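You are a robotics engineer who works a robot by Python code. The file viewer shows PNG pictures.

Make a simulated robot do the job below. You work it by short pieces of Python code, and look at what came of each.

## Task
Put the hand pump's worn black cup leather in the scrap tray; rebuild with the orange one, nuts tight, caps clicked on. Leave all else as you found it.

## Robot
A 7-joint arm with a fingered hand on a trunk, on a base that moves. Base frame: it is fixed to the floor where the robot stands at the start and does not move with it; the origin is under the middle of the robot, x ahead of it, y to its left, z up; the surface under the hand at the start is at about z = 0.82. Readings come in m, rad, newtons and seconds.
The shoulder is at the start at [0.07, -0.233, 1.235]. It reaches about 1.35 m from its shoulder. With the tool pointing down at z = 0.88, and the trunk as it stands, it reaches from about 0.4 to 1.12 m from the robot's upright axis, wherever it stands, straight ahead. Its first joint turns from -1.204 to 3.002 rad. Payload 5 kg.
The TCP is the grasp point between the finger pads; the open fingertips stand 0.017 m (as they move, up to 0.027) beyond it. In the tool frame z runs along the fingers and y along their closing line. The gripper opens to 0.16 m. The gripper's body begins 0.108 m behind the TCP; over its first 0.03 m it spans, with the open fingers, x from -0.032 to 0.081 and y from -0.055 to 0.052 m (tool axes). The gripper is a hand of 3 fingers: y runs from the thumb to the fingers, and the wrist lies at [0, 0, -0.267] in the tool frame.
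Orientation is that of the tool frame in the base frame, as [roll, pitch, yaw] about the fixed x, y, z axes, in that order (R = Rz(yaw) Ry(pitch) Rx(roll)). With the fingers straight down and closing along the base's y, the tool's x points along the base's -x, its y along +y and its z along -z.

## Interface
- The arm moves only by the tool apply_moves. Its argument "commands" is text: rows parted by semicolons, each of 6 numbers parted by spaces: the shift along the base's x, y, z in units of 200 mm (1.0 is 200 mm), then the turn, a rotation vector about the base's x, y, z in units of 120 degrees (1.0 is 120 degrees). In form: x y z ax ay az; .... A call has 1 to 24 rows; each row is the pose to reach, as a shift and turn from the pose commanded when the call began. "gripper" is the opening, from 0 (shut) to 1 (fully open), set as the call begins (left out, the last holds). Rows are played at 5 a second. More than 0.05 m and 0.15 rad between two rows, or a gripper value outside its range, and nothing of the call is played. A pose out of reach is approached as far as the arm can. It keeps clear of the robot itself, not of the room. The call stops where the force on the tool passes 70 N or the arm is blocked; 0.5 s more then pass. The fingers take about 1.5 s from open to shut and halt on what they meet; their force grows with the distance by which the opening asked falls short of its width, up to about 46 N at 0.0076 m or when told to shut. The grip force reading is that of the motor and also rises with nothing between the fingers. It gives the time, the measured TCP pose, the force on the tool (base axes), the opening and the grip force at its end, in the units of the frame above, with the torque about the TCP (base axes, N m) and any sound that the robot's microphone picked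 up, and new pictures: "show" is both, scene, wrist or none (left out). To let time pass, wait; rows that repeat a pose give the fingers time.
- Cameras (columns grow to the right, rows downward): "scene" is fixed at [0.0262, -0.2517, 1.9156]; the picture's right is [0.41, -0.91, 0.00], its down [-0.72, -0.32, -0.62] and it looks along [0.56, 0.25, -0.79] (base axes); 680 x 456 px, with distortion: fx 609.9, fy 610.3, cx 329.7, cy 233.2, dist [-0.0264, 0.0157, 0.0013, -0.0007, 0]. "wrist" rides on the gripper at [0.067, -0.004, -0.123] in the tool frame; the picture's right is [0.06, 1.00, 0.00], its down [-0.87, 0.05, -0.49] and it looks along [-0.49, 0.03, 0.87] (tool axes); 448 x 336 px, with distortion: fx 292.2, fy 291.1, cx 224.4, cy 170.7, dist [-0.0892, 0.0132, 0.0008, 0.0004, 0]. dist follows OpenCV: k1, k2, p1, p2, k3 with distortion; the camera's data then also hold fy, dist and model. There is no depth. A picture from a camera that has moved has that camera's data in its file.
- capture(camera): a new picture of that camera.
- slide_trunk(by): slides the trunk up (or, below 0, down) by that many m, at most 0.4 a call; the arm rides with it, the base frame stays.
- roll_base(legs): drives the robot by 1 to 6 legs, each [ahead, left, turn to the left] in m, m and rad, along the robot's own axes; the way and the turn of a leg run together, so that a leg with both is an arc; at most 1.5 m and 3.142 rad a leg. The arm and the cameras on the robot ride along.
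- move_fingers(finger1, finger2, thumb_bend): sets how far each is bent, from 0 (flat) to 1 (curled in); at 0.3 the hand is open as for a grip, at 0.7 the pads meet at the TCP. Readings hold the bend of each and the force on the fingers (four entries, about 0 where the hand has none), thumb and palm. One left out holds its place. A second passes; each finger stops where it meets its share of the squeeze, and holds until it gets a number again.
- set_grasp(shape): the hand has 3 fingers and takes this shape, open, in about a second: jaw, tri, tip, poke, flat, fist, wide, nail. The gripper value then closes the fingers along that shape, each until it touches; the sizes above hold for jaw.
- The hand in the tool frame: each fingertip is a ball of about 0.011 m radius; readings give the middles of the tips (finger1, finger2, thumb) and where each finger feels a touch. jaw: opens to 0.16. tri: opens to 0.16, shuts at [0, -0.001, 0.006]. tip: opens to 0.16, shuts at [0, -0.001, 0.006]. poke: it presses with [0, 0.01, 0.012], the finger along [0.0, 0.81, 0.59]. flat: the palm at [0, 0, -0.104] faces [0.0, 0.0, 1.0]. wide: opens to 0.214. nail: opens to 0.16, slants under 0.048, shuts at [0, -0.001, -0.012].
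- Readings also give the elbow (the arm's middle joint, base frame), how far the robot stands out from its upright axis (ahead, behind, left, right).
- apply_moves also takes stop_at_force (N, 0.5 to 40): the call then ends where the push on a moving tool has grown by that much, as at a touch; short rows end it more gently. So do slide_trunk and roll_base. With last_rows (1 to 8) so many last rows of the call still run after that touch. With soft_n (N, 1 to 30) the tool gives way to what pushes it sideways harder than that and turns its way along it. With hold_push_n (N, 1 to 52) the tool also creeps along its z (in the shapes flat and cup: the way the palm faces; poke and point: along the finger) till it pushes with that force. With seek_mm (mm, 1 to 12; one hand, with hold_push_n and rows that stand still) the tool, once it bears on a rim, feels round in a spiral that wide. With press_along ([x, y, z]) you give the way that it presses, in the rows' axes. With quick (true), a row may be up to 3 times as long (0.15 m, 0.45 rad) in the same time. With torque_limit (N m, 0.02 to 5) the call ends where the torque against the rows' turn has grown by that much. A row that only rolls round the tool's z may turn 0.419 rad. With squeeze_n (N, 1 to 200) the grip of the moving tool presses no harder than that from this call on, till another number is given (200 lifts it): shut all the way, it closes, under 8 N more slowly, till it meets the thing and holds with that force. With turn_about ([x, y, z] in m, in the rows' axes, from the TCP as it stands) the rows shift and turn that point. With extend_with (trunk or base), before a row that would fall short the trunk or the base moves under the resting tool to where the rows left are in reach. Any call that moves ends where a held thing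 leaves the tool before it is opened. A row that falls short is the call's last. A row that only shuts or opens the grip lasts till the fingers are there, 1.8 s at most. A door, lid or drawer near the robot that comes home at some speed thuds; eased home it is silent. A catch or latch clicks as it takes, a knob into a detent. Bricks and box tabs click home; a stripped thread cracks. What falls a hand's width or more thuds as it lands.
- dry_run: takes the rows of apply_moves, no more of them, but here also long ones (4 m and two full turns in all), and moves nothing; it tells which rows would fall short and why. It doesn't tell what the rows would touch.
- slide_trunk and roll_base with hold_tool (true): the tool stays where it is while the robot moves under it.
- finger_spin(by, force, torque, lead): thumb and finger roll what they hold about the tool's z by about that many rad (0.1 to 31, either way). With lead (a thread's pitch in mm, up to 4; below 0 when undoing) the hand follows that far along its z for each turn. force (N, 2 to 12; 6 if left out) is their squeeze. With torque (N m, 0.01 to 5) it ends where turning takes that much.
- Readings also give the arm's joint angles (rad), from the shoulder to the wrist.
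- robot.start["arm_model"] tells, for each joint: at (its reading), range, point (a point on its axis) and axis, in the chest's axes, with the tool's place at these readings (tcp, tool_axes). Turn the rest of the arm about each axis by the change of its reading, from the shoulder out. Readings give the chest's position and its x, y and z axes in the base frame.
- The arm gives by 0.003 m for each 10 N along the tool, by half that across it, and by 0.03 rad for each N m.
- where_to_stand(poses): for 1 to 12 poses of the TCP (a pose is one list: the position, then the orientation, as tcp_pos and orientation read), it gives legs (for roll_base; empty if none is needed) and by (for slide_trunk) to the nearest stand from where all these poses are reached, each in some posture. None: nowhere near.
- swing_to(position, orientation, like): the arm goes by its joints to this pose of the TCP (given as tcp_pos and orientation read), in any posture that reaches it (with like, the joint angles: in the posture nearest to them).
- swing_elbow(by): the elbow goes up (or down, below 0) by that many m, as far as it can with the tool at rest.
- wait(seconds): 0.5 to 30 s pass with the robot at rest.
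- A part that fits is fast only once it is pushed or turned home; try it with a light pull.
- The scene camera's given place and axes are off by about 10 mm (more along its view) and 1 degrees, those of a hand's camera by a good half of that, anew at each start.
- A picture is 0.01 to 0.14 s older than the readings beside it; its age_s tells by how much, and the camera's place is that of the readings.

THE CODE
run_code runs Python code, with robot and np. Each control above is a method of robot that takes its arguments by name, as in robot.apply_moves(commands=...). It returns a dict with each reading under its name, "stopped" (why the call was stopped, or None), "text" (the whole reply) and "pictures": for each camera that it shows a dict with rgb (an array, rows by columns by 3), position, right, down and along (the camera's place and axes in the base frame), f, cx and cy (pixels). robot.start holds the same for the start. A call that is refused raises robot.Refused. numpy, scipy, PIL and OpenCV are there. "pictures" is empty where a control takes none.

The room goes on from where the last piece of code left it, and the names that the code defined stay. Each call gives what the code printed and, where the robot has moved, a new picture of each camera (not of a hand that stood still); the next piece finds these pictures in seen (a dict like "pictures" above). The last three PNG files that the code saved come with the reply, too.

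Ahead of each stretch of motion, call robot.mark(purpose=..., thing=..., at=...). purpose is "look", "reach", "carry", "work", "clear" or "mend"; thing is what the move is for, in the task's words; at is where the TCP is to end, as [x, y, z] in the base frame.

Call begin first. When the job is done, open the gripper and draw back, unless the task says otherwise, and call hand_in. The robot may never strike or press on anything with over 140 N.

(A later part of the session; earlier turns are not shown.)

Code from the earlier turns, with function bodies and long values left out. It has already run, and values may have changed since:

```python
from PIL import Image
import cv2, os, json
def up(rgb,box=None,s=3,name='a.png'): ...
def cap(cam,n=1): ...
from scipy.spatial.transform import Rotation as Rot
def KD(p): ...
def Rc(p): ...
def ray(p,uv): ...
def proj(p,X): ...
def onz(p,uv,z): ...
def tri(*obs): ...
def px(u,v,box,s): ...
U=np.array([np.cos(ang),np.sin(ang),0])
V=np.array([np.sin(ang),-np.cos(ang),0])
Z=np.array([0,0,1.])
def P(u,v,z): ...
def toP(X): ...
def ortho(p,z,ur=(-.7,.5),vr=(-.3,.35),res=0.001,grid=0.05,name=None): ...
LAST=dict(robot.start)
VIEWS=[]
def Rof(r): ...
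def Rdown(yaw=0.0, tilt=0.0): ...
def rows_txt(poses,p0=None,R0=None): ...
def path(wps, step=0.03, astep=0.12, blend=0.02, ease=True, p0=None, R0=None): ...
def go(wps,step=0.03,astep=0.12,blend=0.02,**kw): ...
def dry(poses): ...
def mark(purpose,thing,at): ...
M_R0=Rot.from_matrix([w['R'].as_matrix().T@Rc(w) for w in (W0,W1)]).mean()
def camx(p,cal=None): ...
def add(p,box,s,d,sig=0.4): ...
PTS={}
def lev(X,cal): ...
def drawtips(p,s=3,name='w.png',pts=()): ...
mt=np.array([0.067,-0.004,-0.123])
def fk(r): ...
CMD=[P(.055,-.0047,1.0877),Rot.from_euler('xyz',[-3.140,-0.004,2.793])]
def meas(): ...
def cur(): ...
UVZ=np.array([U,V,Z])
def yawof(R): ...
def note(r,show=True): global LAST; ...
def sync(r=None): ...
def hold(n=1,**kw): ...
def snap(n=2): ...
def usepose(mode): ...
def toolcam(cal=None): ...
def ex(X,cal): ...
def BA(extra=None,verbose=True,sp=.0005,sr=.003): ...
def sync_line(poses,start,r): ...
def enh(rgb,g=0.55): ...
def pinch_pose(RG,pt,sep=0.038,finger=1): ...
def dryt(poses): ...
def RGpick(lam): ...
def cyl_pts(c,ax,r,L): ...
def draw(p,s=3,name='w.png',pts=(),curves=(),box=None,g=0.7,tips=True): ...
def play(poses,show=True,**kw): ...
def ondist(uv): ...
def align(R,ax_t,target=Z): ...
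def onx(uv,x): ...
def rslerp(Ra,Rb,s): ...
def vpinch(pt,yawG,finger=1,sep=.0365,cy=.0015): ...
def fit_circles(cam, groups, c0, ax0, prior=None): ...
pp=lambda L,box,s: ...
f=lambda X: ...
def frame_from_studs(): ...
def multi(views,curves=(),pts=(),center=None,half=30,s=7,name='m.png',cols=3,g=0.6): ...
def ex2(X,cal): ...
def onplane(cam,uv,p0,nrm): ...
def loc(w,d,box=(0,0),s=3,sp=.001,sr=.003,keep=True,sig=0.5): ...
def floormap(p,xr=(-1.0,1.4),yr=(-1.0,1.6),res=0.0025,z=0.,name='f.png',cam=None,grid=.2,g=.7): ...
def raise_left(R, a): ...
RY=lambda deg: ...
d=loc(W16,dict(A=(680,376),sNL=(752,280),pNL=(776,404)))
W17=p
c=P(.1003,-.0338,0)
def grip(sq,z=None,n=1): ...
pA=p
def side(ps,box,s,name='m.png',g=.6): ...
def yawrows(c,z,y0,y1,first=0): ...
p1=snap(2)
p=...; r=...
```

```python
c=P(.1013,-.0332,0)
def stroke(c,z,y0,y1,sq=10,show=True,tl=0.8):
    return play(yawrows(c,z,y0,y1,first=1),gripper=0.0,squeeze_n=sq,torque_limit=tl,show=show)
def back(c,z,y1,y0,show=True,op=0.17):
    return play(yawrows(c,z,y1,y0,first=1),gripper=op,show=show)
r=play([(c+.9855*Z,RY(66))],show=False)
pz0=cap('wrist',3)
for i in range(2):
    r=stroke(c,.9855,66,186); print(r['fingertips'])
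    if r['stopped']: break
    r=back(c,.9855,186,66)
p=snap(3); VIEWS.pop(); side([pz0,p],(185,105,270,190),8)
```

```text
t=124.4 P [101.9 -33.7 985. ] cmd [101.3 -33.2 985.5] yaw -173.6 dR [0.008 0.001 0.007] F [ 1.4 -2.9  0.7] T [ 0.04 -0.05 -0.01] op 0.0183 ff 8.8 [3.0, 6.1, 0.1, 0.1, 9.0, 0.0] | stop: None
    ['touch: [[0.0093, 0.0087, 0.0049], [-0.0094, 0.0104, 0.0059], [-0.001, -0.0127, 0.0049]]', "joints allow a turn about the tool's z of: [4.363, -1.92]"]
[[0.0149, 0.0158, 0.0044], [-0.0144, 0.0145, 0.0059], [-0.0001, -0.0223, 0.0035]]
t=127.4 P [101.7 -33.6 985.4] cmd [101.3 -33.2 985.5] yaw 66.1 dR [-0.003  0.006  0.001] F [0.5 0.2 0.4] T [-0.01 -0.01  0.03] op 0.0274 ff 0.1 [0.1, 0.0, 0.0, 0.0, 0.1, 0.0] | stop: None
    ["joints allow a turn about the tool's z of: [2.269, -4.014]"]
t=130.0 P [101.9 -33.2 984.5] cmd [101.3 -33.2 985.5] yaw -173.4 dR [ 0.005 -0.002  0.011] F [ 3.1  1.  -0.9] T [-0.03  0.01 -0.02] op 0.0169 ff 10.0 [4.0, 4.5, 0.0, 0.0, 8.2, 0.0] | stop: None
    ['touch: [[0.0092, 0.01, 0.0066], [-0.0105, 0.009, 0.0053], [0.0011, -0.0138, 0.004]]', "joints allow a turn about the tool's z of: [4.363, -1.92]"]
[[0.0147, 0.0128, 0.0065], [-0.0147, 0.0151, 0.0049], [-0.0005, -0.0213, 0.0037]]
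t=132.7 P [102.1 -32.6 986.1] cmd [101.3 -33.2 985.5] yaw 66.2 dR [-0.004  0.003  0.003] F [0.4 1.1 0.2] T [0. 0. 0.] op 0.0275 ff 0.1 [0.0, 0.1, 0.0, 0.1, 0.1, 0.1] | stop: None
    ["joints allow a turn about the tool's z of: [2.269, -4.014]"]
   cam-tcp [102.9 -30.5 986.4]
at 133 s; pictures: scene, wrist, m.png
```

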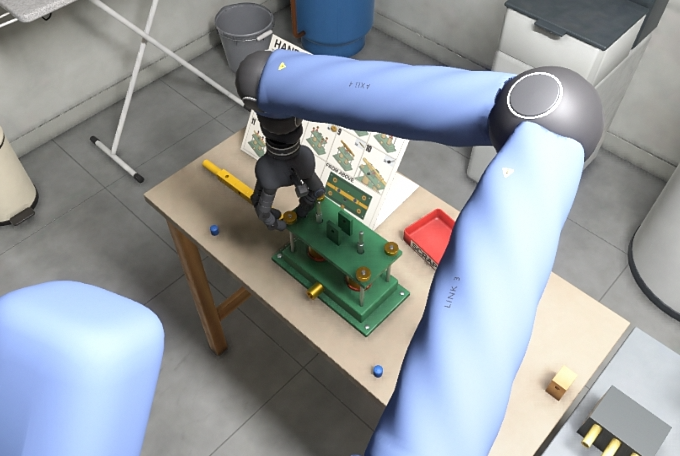

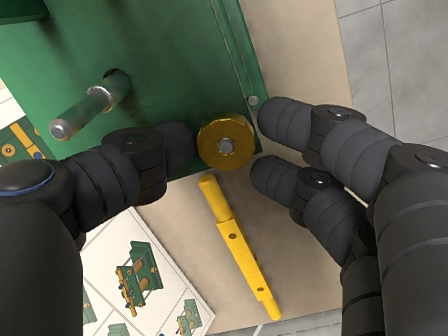

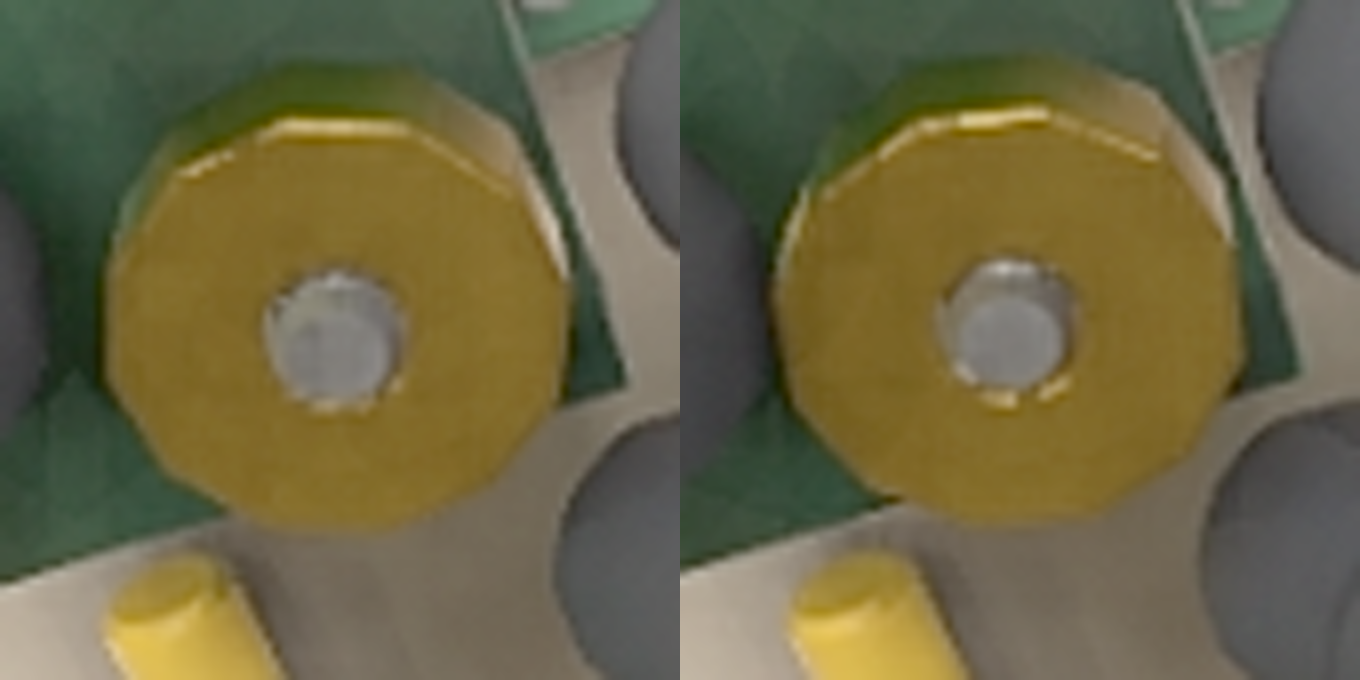

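```python
r=stroke(c,.9855,66,186)
pa=cap('wrist',3)
r=play([(c+z*Z,RY(186)) for z in (.9868,.988,.988)],stop_at_force=5)
pb=cap('wrist',3); side([pa,pb],(185,105,270,190),8)
```

```text
t=134.9 P [102.3 -33.2 986.1] cmd [101.3 -33.2 985.5] yaw -173.4 dR [0.002 0.002 0.01 ] F [ 0.2 -3.6  1.3] T [-0.03  0.03 -0.01] op 0.0148 ff 10.1 [4.7, 5.9, 0.1, 0.0, 9.4, 0.0] | stop: None
    ['touch: [[0.0114, 0.0074, 0.0064], [-0.0081, 0.0104, 0.0055], [-0.0012, -0.0134, 0.0047]]', "joints allow a turn about the tool's z of: [4.363, -1.92]"]
t=135.7 P [100.  -33.7 986.2] cmd [101.3 -33.2 988. ] yaw -173.5 dR [0.002 0.004 0.009] F [ 0.6 -2.  -4.2] T [ 0.06  0.01 -0.04] op 0.0148 ff 9.7 [4.7, 5.5, 0.0, 0.1, 8.8, 0.0] | stop: None
    ['touch: [[0.0115, 0.0083, 0.0057], [-0.0092, 0.0101, 0.0066], [-0.0011, -0.0128, 0.0047]]', "joints allow a turn about the tool's z of: [4.363, -1.92]"]
at 136 s; pictures: scene, wrist, m.png
```

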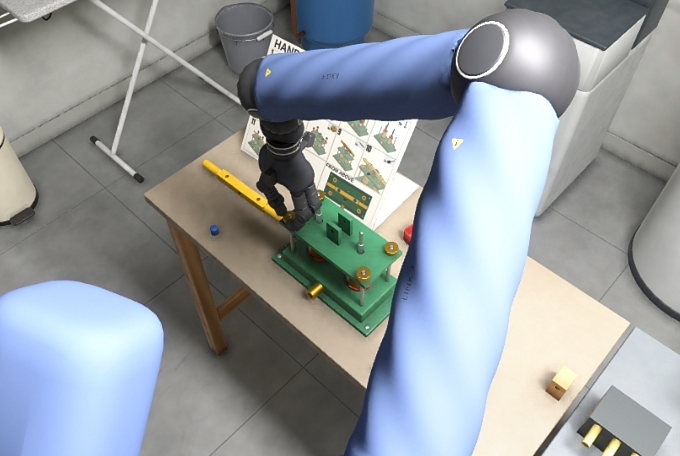

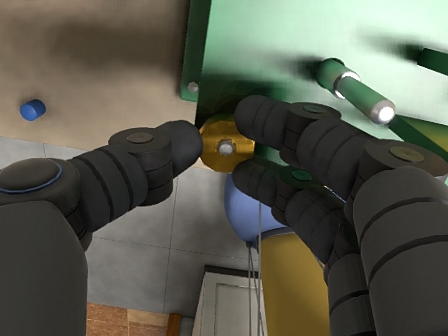

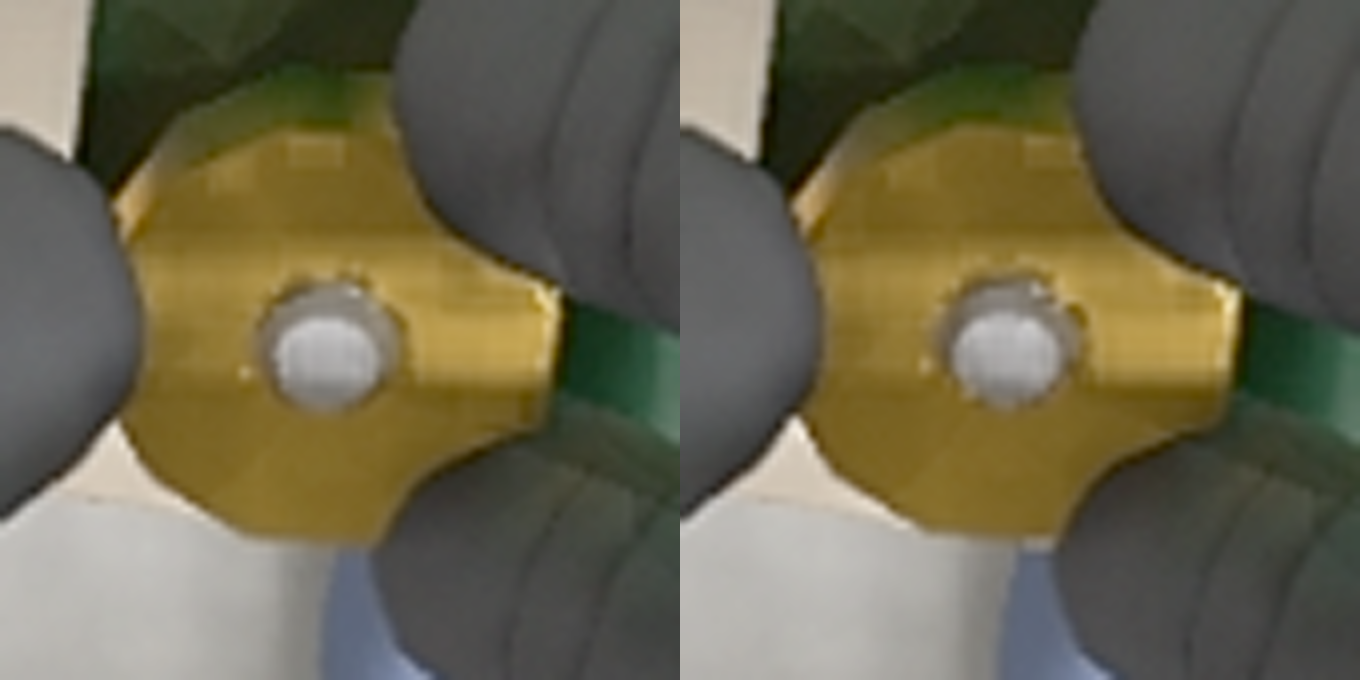

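```python
def stroke_pull(c,z,y0,y1,sq=10,pull=.0025,show=True):
    ps=yawrows(c,z,y0,y1,first=1)+[(c+(z+pull)*Z,RY(y1))]
    return play(ps,gripper=0.0,squeeze_n=sq,torque_limit=0.8,show=show)
NSTR={'A':4}
for i in range(3):
    r=back(c,.9858,186,66,show=False)
    r=stroke_pull(c,.9858,66,186); NSTR['A']+=1
    if r['stopped'] or r['force'][2]>-1.5: break
print(NSTR)
pc_=cap('wrist',3); side([pb,pc_],(185,105,270,190),8)
```

```text
t=140.2 P [102.7 -33.6 986.1] cmd [101.3 -33.2 988.3] yaw -173.7 dR [0.006 0.003 0.006] F [ 5.4 -1.  -4.2] T [-0.02 -0.   -0.01] op 0.0178 ff 9.7 [3.0, 4.5, 0.1, 0.0, 9.7, 0.0] | stop: None
    ['touch: [[0.0072, 0.0104, 0.0054], [-0.0104, 0.0102, 0.0058], [0.0006, -0.0124, 0.0052]]', "joints allow a turn about the tool's z of: [4.363, -1.92]"]
t=144.5 P [102.1 -33.5 985.6] cmd [101.3 -33.2 988.3] yaw -173.6 dR [ 0.003 -0.005  0.008] F [ 2.7  0.1 -1.6] T [ 0.02  0.03 -0.01] op 0.0157 ff 10.4 [3.8, 3.9, 0.1, 0.0, 8.0, 0.0] | stop: None
    ['touch: [[0.009, 0.0093, 0.0062], [-0.0106, 0.0092, 0.0045], [0.0, -0.0117, 0.0046]]', "joints allow a turn about the tool's z of: [4.363, -1.92]"]
t=149.0 P [102.6 -34.2 987.7] cmd [101.3 -33.2 988.3] yaw -173.3 dR [ 0.009 -0.002  0.012] F [ 4.1 -0.1 -4.8] T [ 0.03  0.03 -0.05] op 0.0162 ff 9.5 [3.0, 4.4, 0.0, 0.1, 8.9, 0.1] | stop: None
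    ['touch: [[0.0077, 0.0116, 0.0058], [-0.0107, 0.0095, 0.0063], [0.0013, -0.0119, 0.0049]]', "joints allow a turn about the tool's z of: [4.363, -1.92]"]
{'A': 7}
at 149 s; pictures: scene, wrist, m.png
```

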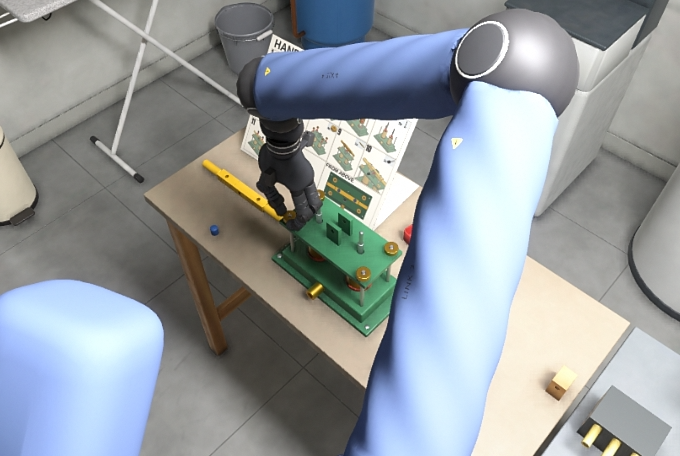

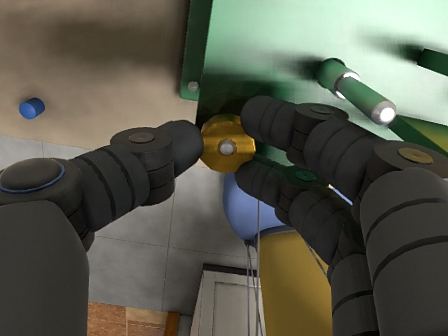

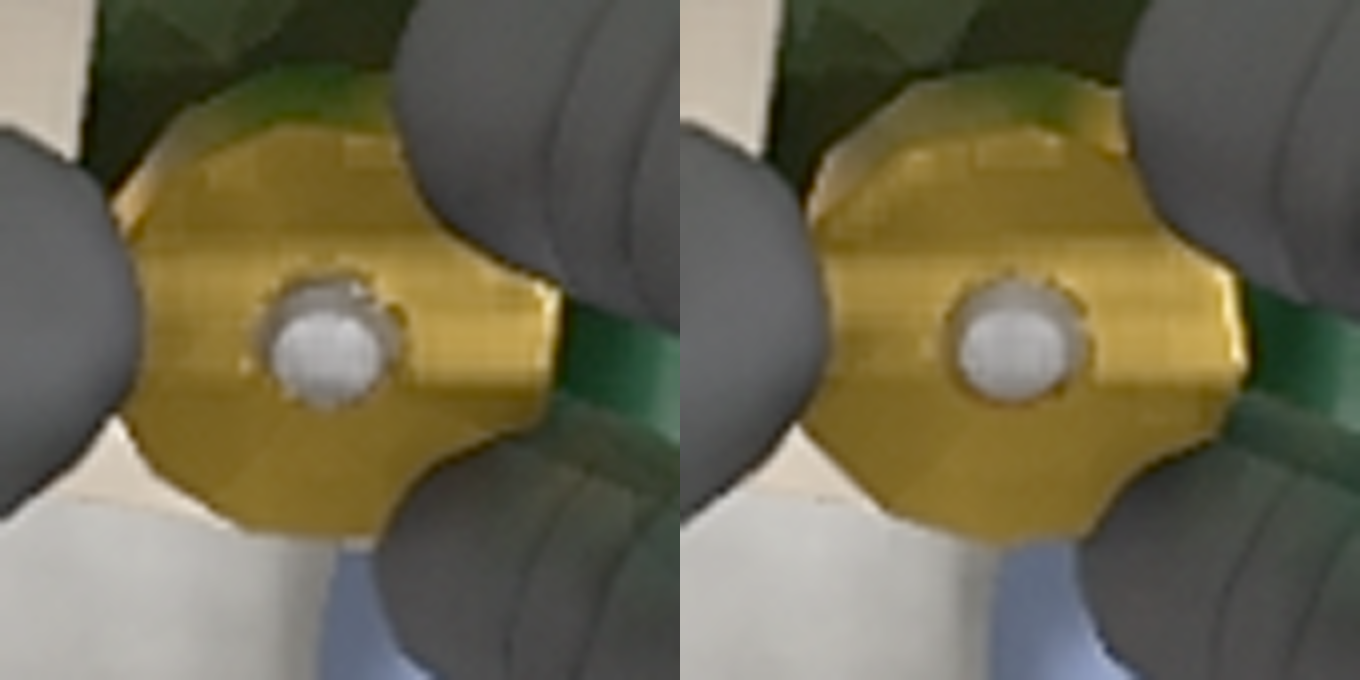

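```python
def nut_phase(p,z=None):
    # 12-gon phase (deg, tool frame) from the top face outline
    im=p['rgb'].astype(float); return None
ims=[pc_]
t0=LAST['t']
r=play([(c+.9858*Z,RY(186))],gripper=0.17); ims.append(cap('wrist',1)); print(r['fingertips'])
r=play(yawrows(c,.9858,186,66),show=True); ims.append(cap('wrist',1))
r=hold(1,gripper=0.0,squeeze_n=10); ims.append(cap('wrist',1)); print(r['fingertips'])
r=play(yawrows(c,.9858,66,186),torque_limit=.8); ims.append(cap('wrist',1)); NSTR['A']+=1
side(ims[:3],(188,108,265,185),6,'m1.png'); side(ims[2:],(188,108,265,185),6,'m2.png')
```

```text
t=149.7 P [100.2 -33.5 984.9] cmd [101.3 -33.2 985.8] yaw -173.5 dR [ 0.008 -0.001  0.009] F [-0.6 -0.1  0.1] T [ 0.01 -0.03  0.02] op 0.0197 ff 0.1 [0.0, 0.2, 0.1, 0.0, 0.6, 0.0] | stop: None
    ['touch: [-, -, [0.0004, -0.0134, 0.0052]]', "joints allow a turn about the tool's z of: [4.363, -1.92]"]
[[0.0151, 0.0174, 0.0065], [-0.0148, 0.0178, 0.0062], [0.0, -0.0251, 0.0062]]
t=151.5 P [101.4 -31.5 986. ] cmd [101.3 -33.2 985.8] yaw 65.9 dR [ 0.002  0.003 -0.001] F [-0.3 -0.8  0.4] T [-0.    0.02  0.01] op 0.0282 ff 0.1 [0.1, 0.0, 0.0, 0.0, 0.0, 0.1] | stop: None
    ["joints allow a turn about the tool's z of: [2.269, -4.014]"]
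t=152.6 P [101.1 -31.9 985.9] cmd [101.3 -33.2 985.8] yaw 66.2 dR [-0.     0.002  0.003] F [ 0.7  1.2 -0.4] T [-0.01 -0.03 -0.01] op 0.0166 ff 5.1 [1.5, 1.5, 0.0, 0.0, 2.8, 0.0] | stop: None
    ['mean force: [-0.02, -0.18, 0.25]', 'touch: [[0.0105, 0.0099, 0.0074], [-0.0082, 0.0119, 0.0055], [-0.0004, -0.0125, 0.0048]]', "joints allow a turn about the tool's z of: [2.269, -4.014]"]
[[0.0148, 0.0175, 0.007], [-0.015, 0.0167, 0.006], [-0.0002, -0.0229, 0.0045]]
t=154.2 P [102.4 -33.6 984.3] cmd [101.3 -33.2 985.8] yaw -173.6 dR [0.007 0.002 0.008] F [ 1.2 -1.8  0.7] T [-0.   -0.03 -0.04] op 0.0172 ff 10.1 [4.4, 5.7, 0.1, 0.0, 8.9, 0.1] | stop: None
    ['touch: [[0.0104, 0.0085, 0.005], [-0.0088, 0.0108, 0.0056], [-0.0011, -0.0133, 0.0044]]', "joints allow a turn about the tool's z of: [4.363, -1.92]"]
at 154 s; pictures: scene, wrist, m1.png, m2.png
```

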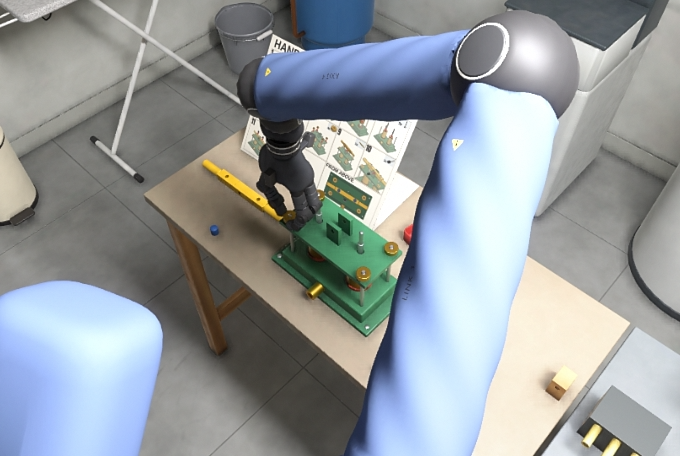

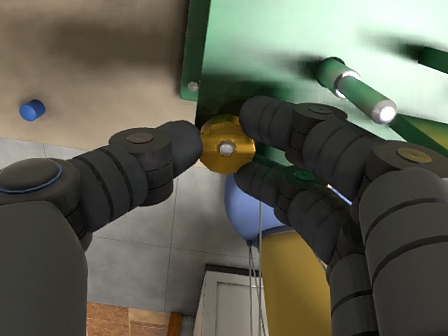

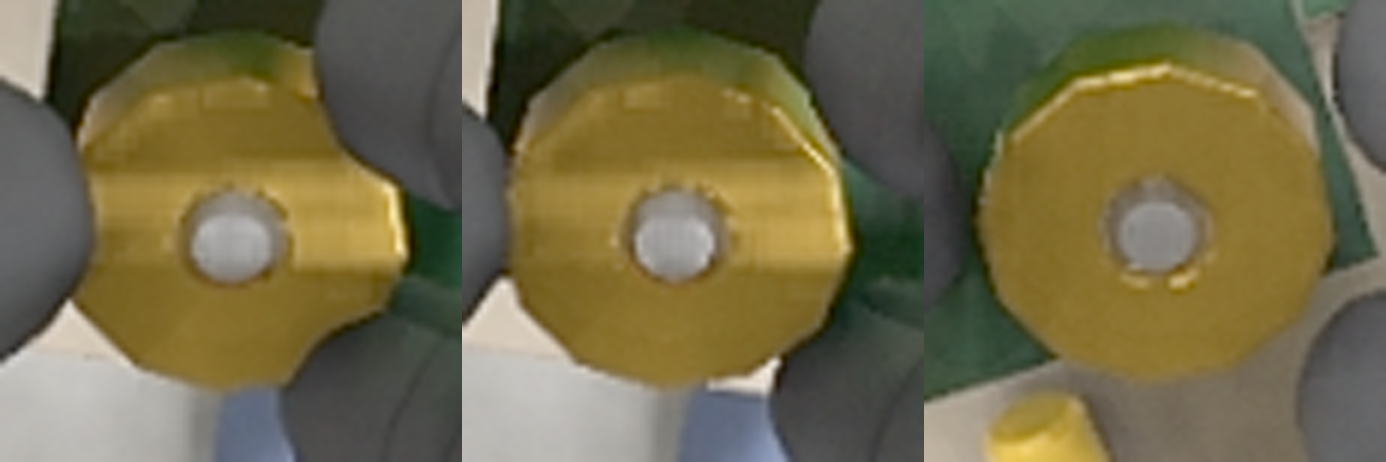

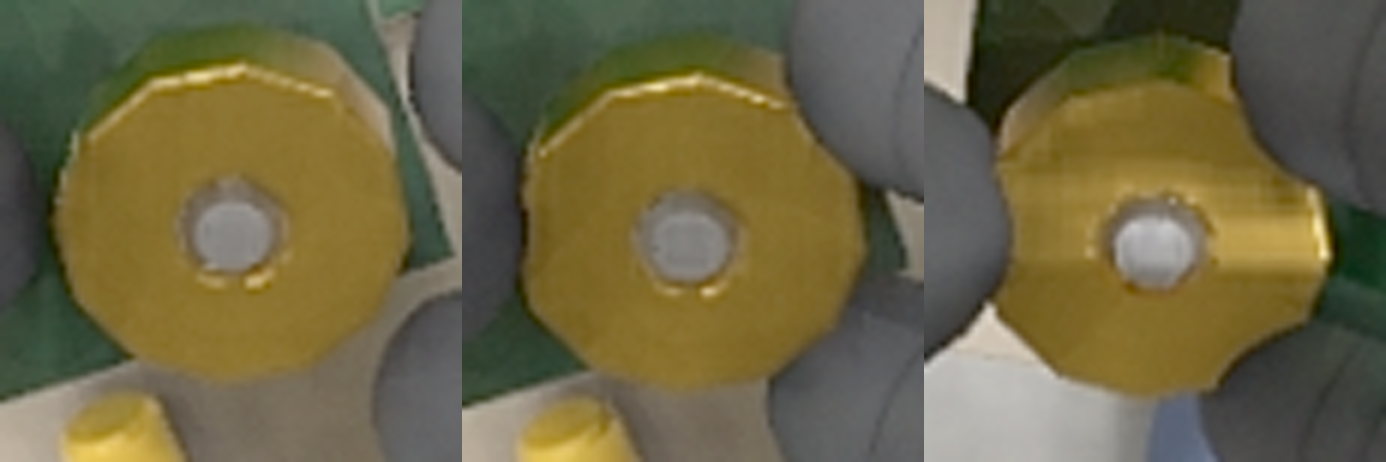

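```python
r=play(yawrows(c,.9858,186,126,first=1),gripper=0.17)
p1=cap('wrist',2)
r=note(robot.finger_spin(by=-1.0,force=6,lead=-1.25)); print(r['text'])
p2=cap('wrist',2); side([p1,p2],(185,105,270,190),8)
```

```text
t=156.1 P [102.1 -33.3 984.6] cmd [101.3 -33.2 985.8] yaw 125.9 dR [-0.002  0.003 -0.002] F [ 0.2 -0.1  0.1] T [ 0.03 -0.01 -0.01] op 0.027 ff 0.1 [0.0, 0.1, 0.0, 0.0, 0.1, 0.0] | stop: None
    ["joints allow a turn about the tool's z of: [3.316, -2.967]"]
t=163.0 P [101.3 -33.5 985.8] cmd [101.3 -33.2 985.8] yaw -176.7 dR [0.002 0.005 1.   ] F [ 0.4  1.4 -0.5] T [-0.    0.02  0.01] op 0.0223 ff 0.1 [0.0, 0.0, 0.1, 0.1, 0.5, 0.0] | stop: None
    ['mean force: [0.45, -0.46, 0.53]', 'touch: [-, -, [0.0002, -0.0126, 0.0053]]', 'fingers rolled: -0.995', 'strokes: 1']
t: 163.0
tcp_pos: [0.7056, 0.1412, 0.9858]
orientation: [-3.138, 0.004, -0.29]
force: [1.5, -0.1, -0.5]
mean force: [0.45, -0.46, 0.53]
ft_torque: [0.02, -0.01, 0.01]
opening: 0.0223
finger_force: 0.1
shape: tip
bend: [0.64, 0.64, 0.64]
finger forces: [0.0, 0.0, 0.1, 0.1, 0.5, 0.0]
fingertips: [[0.0155, 0.0217, 0.0074], [-0.0149, 0.0233, 0.0075], [0.0003, -0.024, 0.0057]]
touch: [-, -, [0.0002, -0.0126, 0.0053]]
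joint angles: [2.094, 0.082, -2.014, 1.726, -1.096, 0.454, -1.215]
elbow: [0.5665, -0.2437, 1.4982]
trunk travel left (down, up): [-0.621, 0.319]
robot x, y, heading: [0.0018, 0.0016, -0.001]
stands out: [0.796, 0.28, 0.28, 0.33]
chest position: [0.0068, -0.0013, 1.2291]
chest axes: [[1.0, 0.0, -0.0048], [0.0, 1.0, 0.0014], [0.0048, -0.0014, 1.0]]
fingers rolled: -0.995
strokes: 1
at 163 s; pictures: scene, wrist, m.png
```

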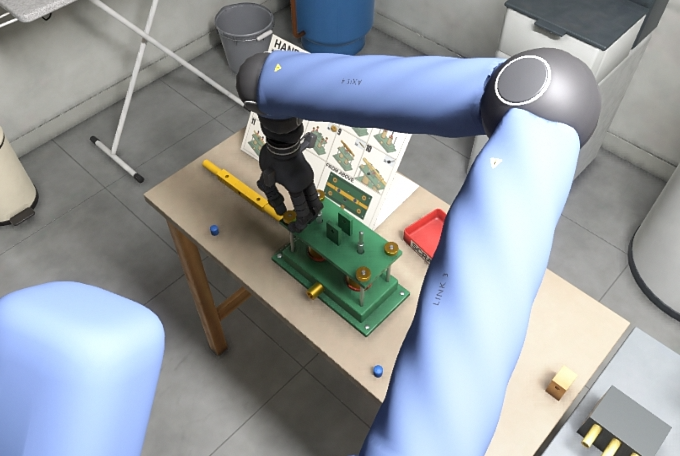

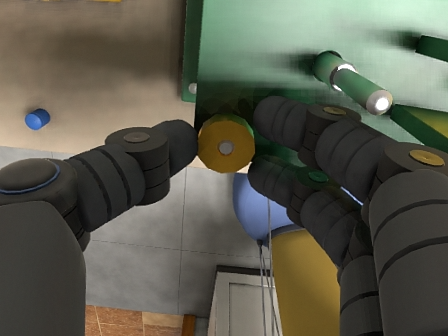

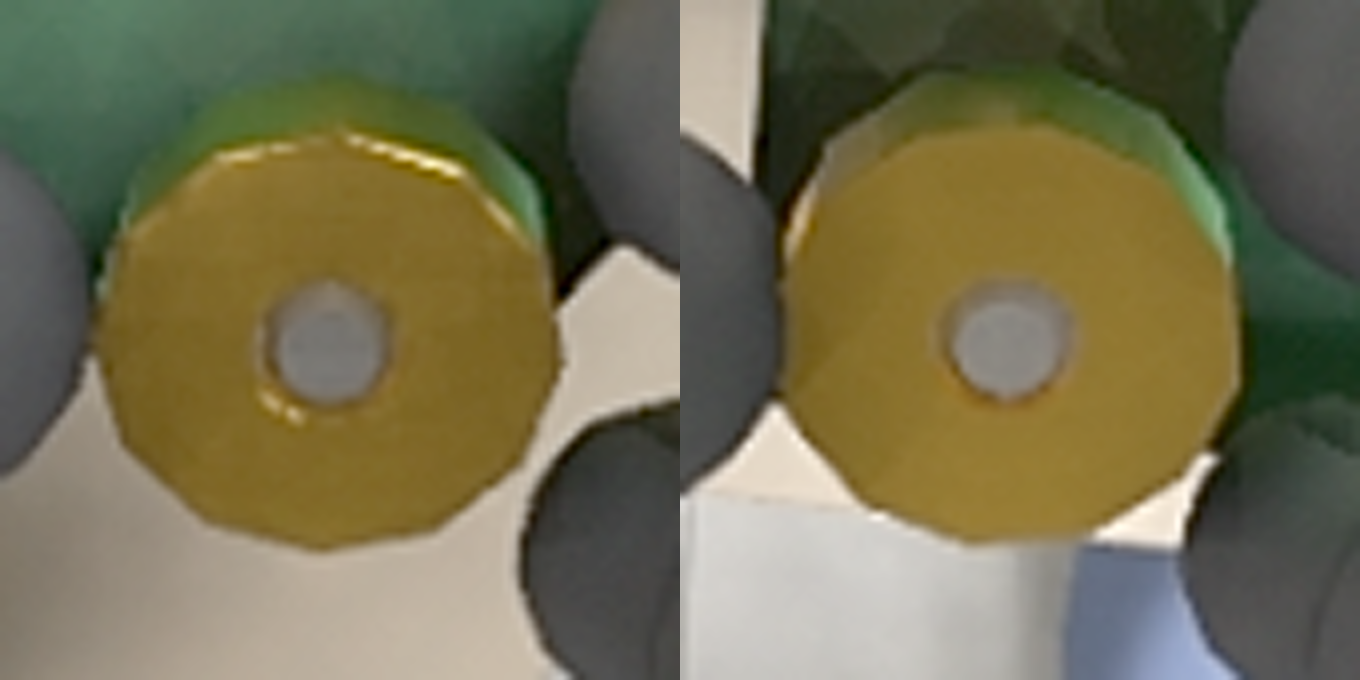

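```python
CMD[0]=c+.986*Z; CMD[1]=RY(183.2)
def unscrew(c,z,ya,yb,n,dz=.0004,sq=12,yfrom=None,test=True):
    # each cycle: open and swing back, close and turn; ends gripping at yb
    for i in range(n):
        y=yfrom if (i==0 and yfrom is not None) else yb
        z0=CMD[0][2]
        if abs(y-ya)>1:
            r=play([(c+z0*Z,RY(y))]+yawrows(c,z,y,ya),gripper=0.17,show=False)
            if r['stopped']: print('back stopped',r['stopped']); return z,False
        ps=yawrows(c,z,ya,yb,first=1); z+=dz
        t=test and i==n-1
        if t: ps+=[(c+(z+.002)*Z,RY(yb))]*2
        r=play(ps,gripper=0.0,squeeze_n=sq,torque_limit=.8,show=(t or i==n-1))
        if r['stopped']: print('turn stopped',r['stopped']); return z,False
    return z,True
z,ok=unscrew(c,.9865,63,189,6,yfrom=183.2); NSTR['A']+=6.5
p=cap('wrist',3); side([p2,p],(185,105,270,190),8)
```

```text
t=197.0 P [100.5 -37.9 988.9] cmd [101.3 -33.2 990.9] yaw -170.5 dR [0.006 0.004 0.009] F [ -2.8 -12.8  -3.4] T [ 0.04 -0.05 -0.26] op 0.0155 ff 12.1 [10.5, 14.1, 0.0, 0.1, 7.9, 0.0] | stop: None
    ['touch: [[0.012, 0.012, 0.0071], [-0.008, 0.0083, 0.0049], [0.0009, -0.0136, 0.0056]]', "joints allow a turn about the tool's z of: [4.363, -1.92]"]
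at 197 s; pictures: scene, wrist, m.png
```

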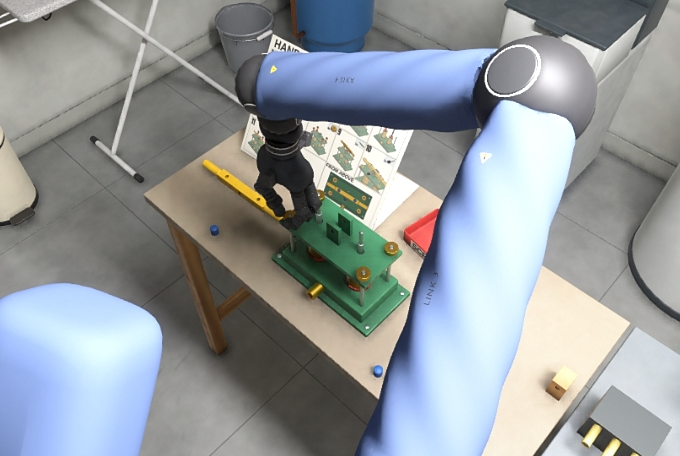

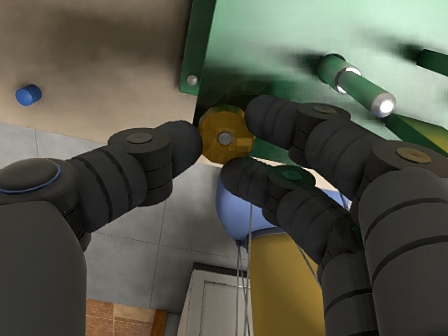

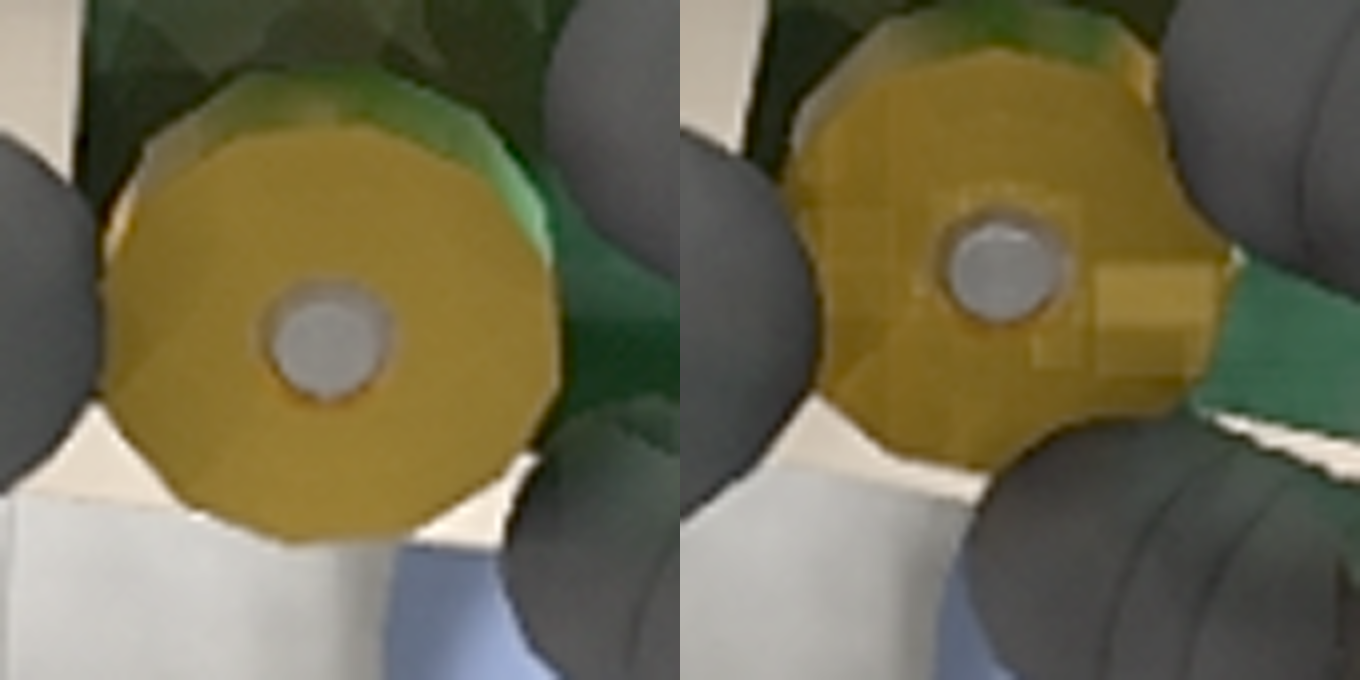

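```python
mark('mend','near-left nut',c+.988*Z)
r=hold(1,gripper=0.2); print(r['fingertips'])
pa=cap('wrist',3)
r=play(yawrows(c,.9875,189,66))
W18=snap(4); W18['tcp'],W18['R']=W18['cmd']
side([pa,W18],(185,100,270,185),8); up(enh(W18['rgb'],.7),None,3,'w.png')
up(enh(cap('scene',4)['rgb'],.7),(265,185,335,245),16,'s.png')
```

```text
t=199.2 P [100.1 -36.9 990.1] cmd [101.3 -33.2 990.9] yaw -170.3 dR [0.011 0.005 0.012] F [-0.3  0.   0.5] T [ 0.    0.   -0.04] op 0.0309 ff 0.0 [0.0, 0.1, 0.0, 0.0, 0.0, 0.0] | stop: None
    ['mean force: [-0.15, 0.26, 0.3]', "joints allow a turn about the tool's z of: [4.363, -1.92]"]
[[0.015, 0.0264, 0.0068], [-0.0153, 0.026, 0.0062], [0.0002, -0.0281, 0.0052]]
Traceback (most recent call last):
  File "code74", line 5, in <module>
    r=play(yawrows(c,.9875,189,66))
  File "code23", line 6, in play
    r=robot.apply_moves(commands=rows_txt(ch),**kw)
Refused: row 1 steps farther than a row can; nothing moved
at 199 s; pictures: scene, wrist
```

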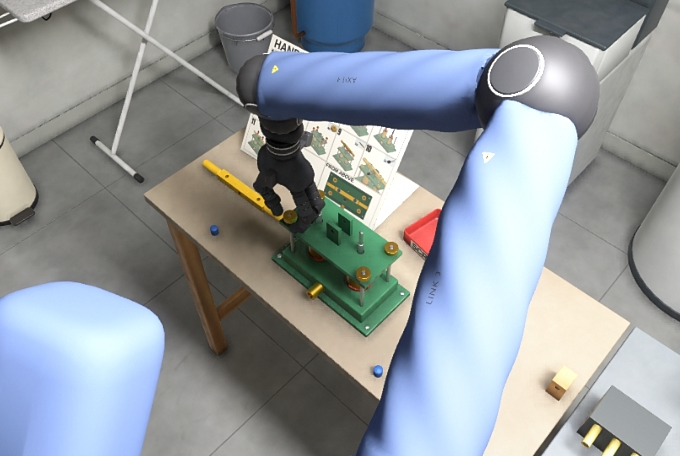

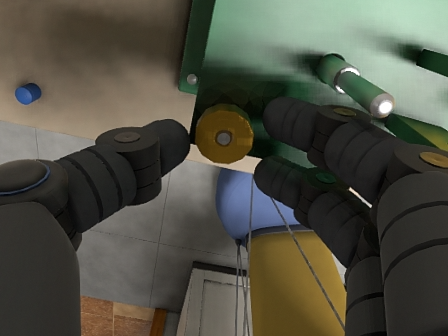

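```python
def camtcp():
    p=robot.capture(camera='wrist')['pictures']['wrist']; Rr=Rot.from_matrix(Rc(p))*M_R0.inv(); return np.array(p['position'])-Rr.apply(mt),Rr
def resync(g=1.0,gr=None,show=False):
    pc,Rr=camtcp(); pm,Rm=meas(); pc=pc-P(.0007,.0012,.0010)+P(0,0,0)
    e=(pc+pm)/2-CMD[0]; er=(Rot.concatenate([Rr,Rm]).mean()*CMD[1].inv()).as_rotvec()
    CMD[0]=CMD[0]+g*e; CMD[1]=Rot.from_rotvec(er*(g if gr is None else gr))*CMD[1]
    if show: print('resync',(UVZ@e*1000).round(1),(UVZ@er).round(3))
    return e
resync(1.0,.7,True)
r=play([(c+.9875*Z,RY(186))]+yawrows(c,.9875,186,66))
W18=snap(4); W18['tcp'],W18['R']=W18['cmd']
side([pa,W18],(185,100,270,185),8); draw(W18,pts=list(PTS.values()))
up(enh(cap('scene',4)['rgb'],.7),(265,185,335,245),16,'s.png')
```

```text
resync [-1.3 -4.5 -1.6] [0.01  0.004 0.012]
t=201.1 P [103.3 -28.1 989.2] cmd [101.3 -33.2 987.5] yaw 65.4 dR [ 0.002 -0.006 -0.011] F [-0.7 -0.4 -0.8] T [0.01 0.03 0.01] op 0.0303 ff 0.0 [0.0, 0.0, 0.1, 0.0, 0.0, 0.0] | stop: None
    ["joints allow a turn about the tool's z of: [2.269, -4.014]"]
   cam-tcp [104.9 -27.6 990. ]
at 201 s; pictures: scene, wrist, m.png, w.png, s.png
```

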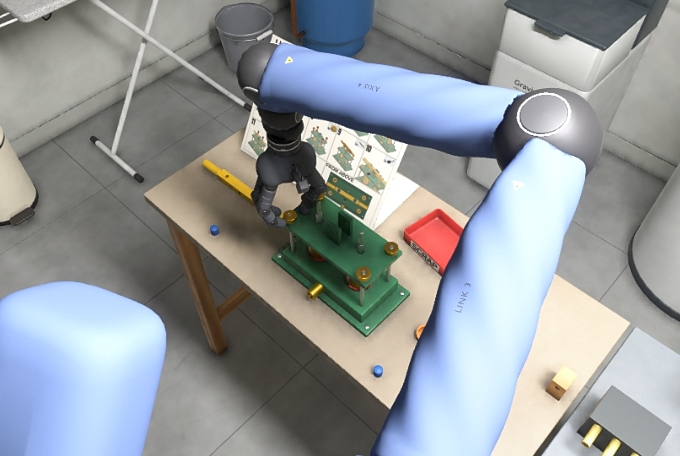

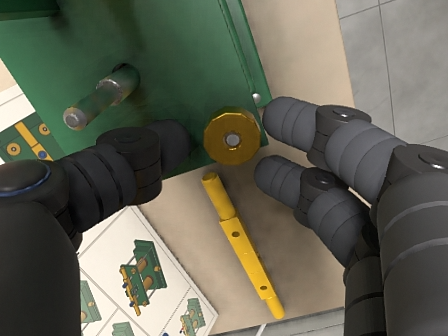

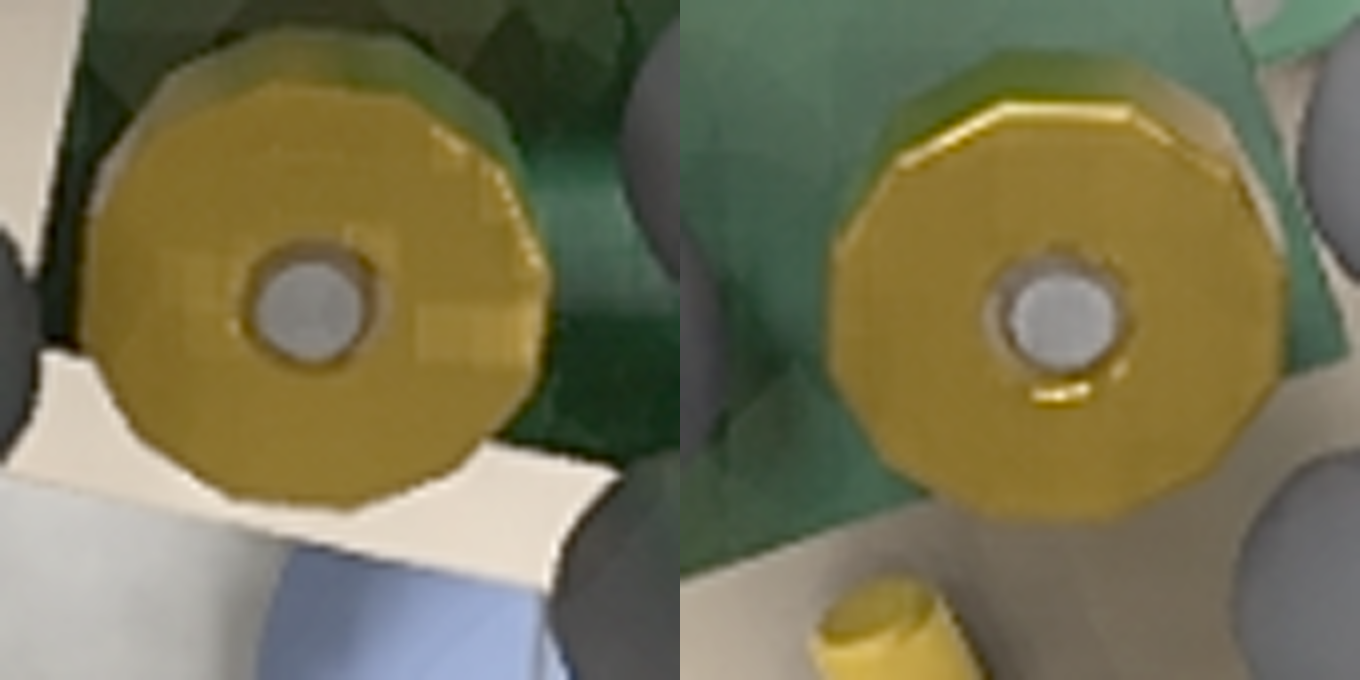

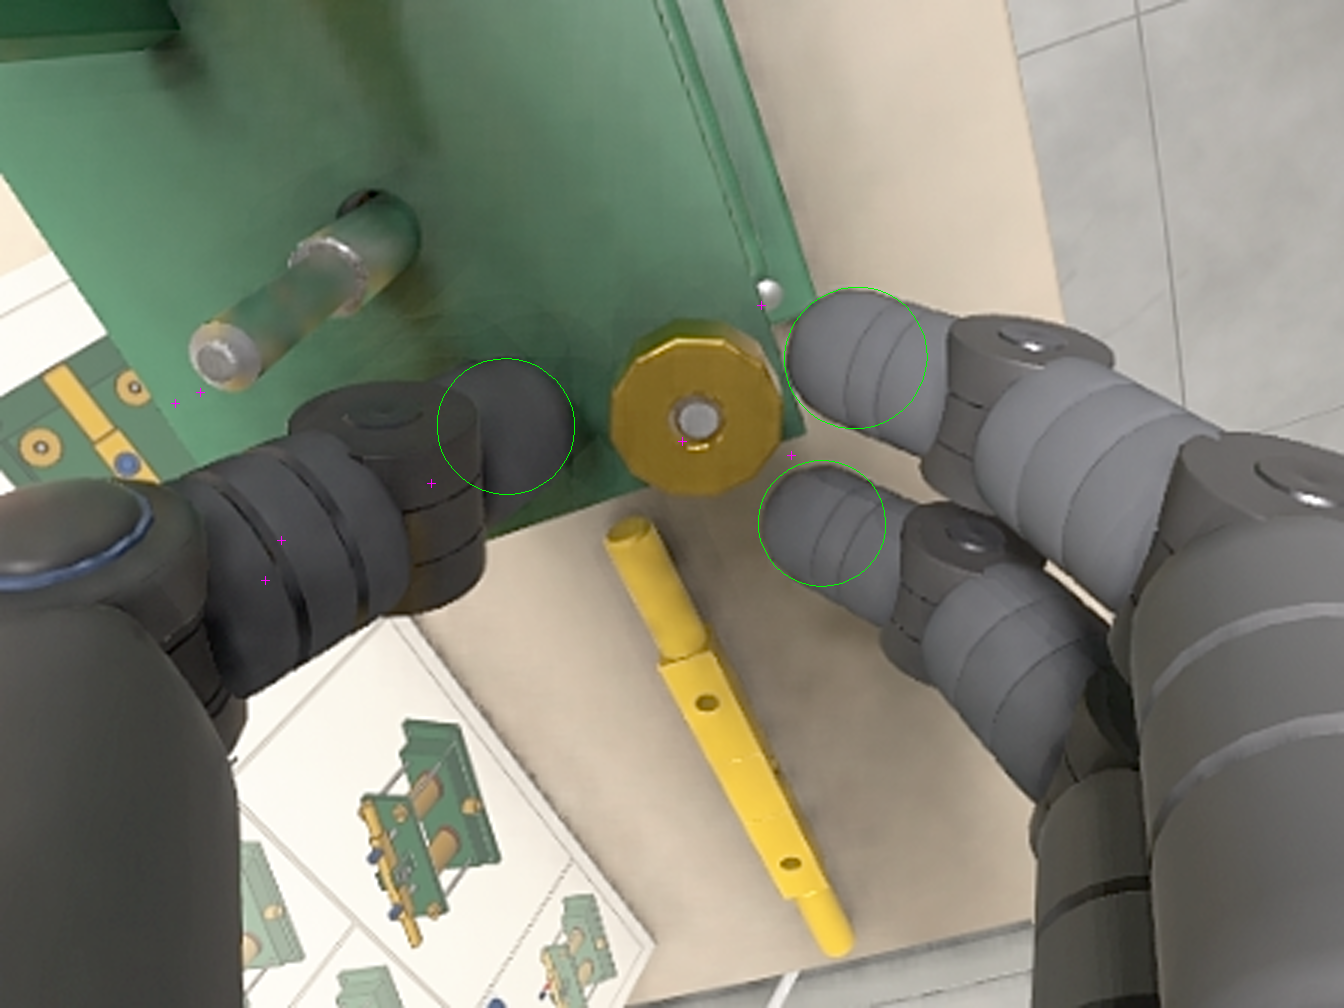

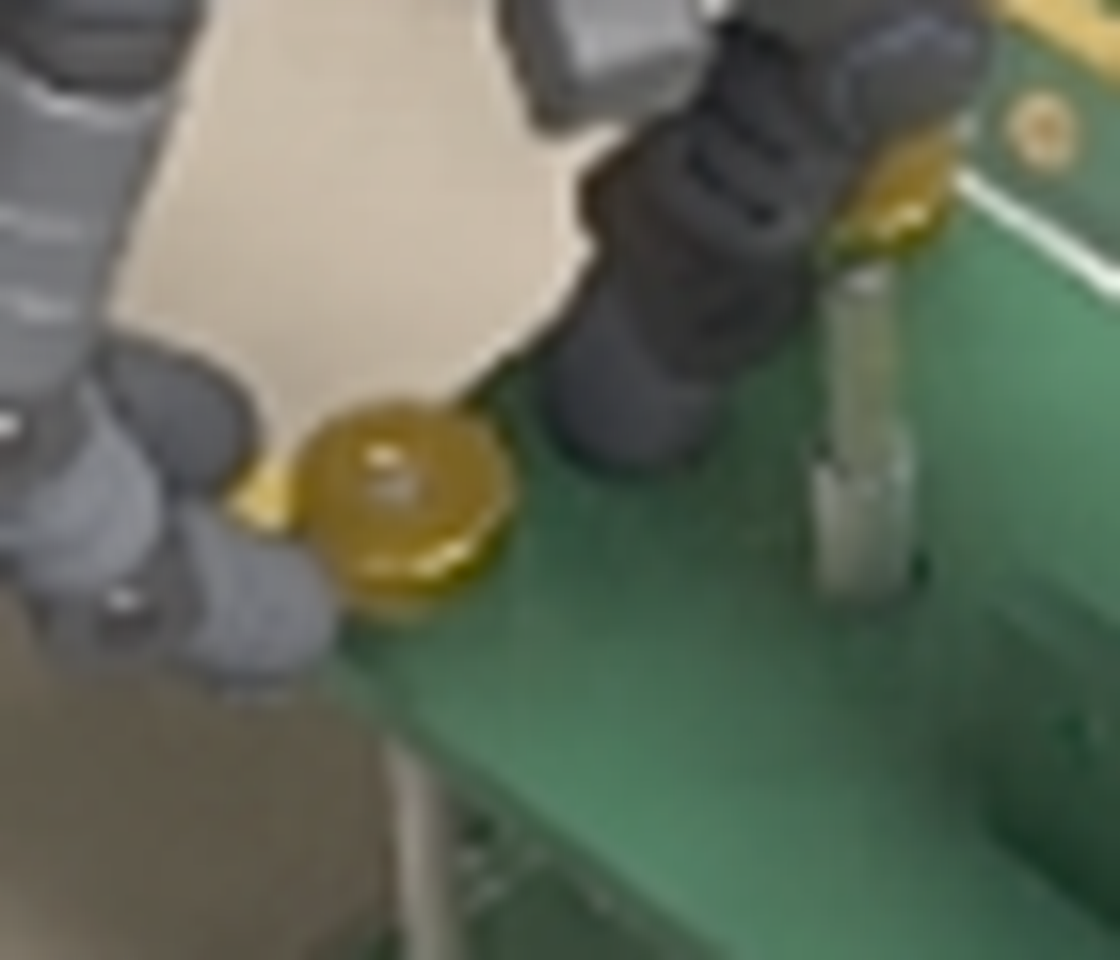

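```python
CMD[0]=CMD[0]+.0013*U+.0045*V+.0016*Z; CMD[1]=Rot.from_rotvec(-.7*(UVZ.T@np.array([.01,.004,.012])))*CMD[1]
mark('work','near-left nut',c+.987*Z)
r=play([(c+.9868*Z,RY(66))])
r=hold(1,gripper=0.0,squeeze_n=14); ims=[cap('wrist',2)]; print(r['fingertips'])
for y0,y1 in ((66,86),(86,126),(126,186)):
    r=play(yawrows(c,.9868,y0,y1),torque_limit=.8); ims.append(cap('wrist',2))
side(ims[:2],(185,103,270,188),8,'m1.png'); side(ims[2:],(185,103,270,188),8,'m2.png')
```

```text
t=201.6 P [102.6 -34.6 987.5] cmd [101.3 -33.2 986.8] yaw 66.2 dR [ 0.01  -0.001  0.003] F [-0.1 -0.6  0. ] T [-0.04 -0.01 -0.02] op 0.0303 ff 0.1 [0.0, 0.0, 0.0, 0.0, 0.0, 0.0] | stop: None
    ["joints allow a turn about the tool's z of: [2.269, -4.014]"]
t=203.0 P [100.5 -33.  987. ] cmd [101.3 -33.2 986.8] yaw 66.2 dR [ 0.012 -0.     0.003] F [-1.2  2.3  0.4] T [-0.03 -0.03  0.  ] op 0.0152 ff 13.7 [5.3, 6.6, 0.1, 0.0, 14.1, 0.1] | stop: None
    ['mean force: [0.88, -0.79, 0.21]', 'touch: [[0.0085, 0.0106, 0.0069], [-0.0098, 0.01, 0.0062], [0.0007, -0.0105, 0.0047]]', "joints allow a turn about the tool's z of: [2.269, -4.014]"]
[[0.0152, 0.0166, 0.0061], [-0.015, 0.0163, 0.0057], [-0.0002, -0.0214, 0.0049]]
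t=203.7 P [100.6 -33.5 987.6] cmd [101.3 -33.2 986.8] yaw 86.5 dR [ 0.008 -0.004  0.008] F [-0.4  4.1 -0.3] T [-0.05 -0.04  0.02] op 0.0154 ff 13.7 [6.2, 7.1, 0.0, 0.0, 14.7, 0.0] | stop: None
    ['touch: [[0.0082, 0.0098, 0.0061], [-0.0096, 0.0085, 0.0065], [0.0015, -0.0126, 0.0047]]', "joints allow a turn about the tool's z of: [2.618, -3.665]"]
t=204.4 P [100.9 -33.8 987.8] cmd [101.3 -33.2 986.8] yaw 126.6 dR [ 0.002 -0.014  0.01 ] F [0.9 3.1 0.2] T [-0.02 -0.05 -0.03] op 0.0154 ff 13.8 [6.8, 7.3, 0.0, 0.1, 14.2, 0.1] | stop: None
    ['touch: [[0.0093, 0.0096, 0.0049], [-0.01, 0.0094, 0.0058], [0.0015, -0.0116, 0.0054]]', "joints allow a turn about the tool's z of: [3.316, -2.967]"]
t=205.5 P [102.4 -34.5 987.5] cmd [101.3 -33.2 986.8] yaw -173.3 dR [-0.008 -0.009  0.013] F [1.8 1.5 0. ] T [-0.    0.02 -0.03] op 0.0155 ff 14.1 [6.9, 7.8, 0.1, 0.0, 13.9, 0.1] | stop: None
    ['touch: [[0.0087, 0.0102, 0.006], [-0.0095, 0.0088, 0.0068], [0.0011, -0.0121, 0.005]]', "joints allow a turn about the tool's z of: [4.363, -1.92]"]
at 205 s; pictures: scene, wrist, m1.png, m2.png
```

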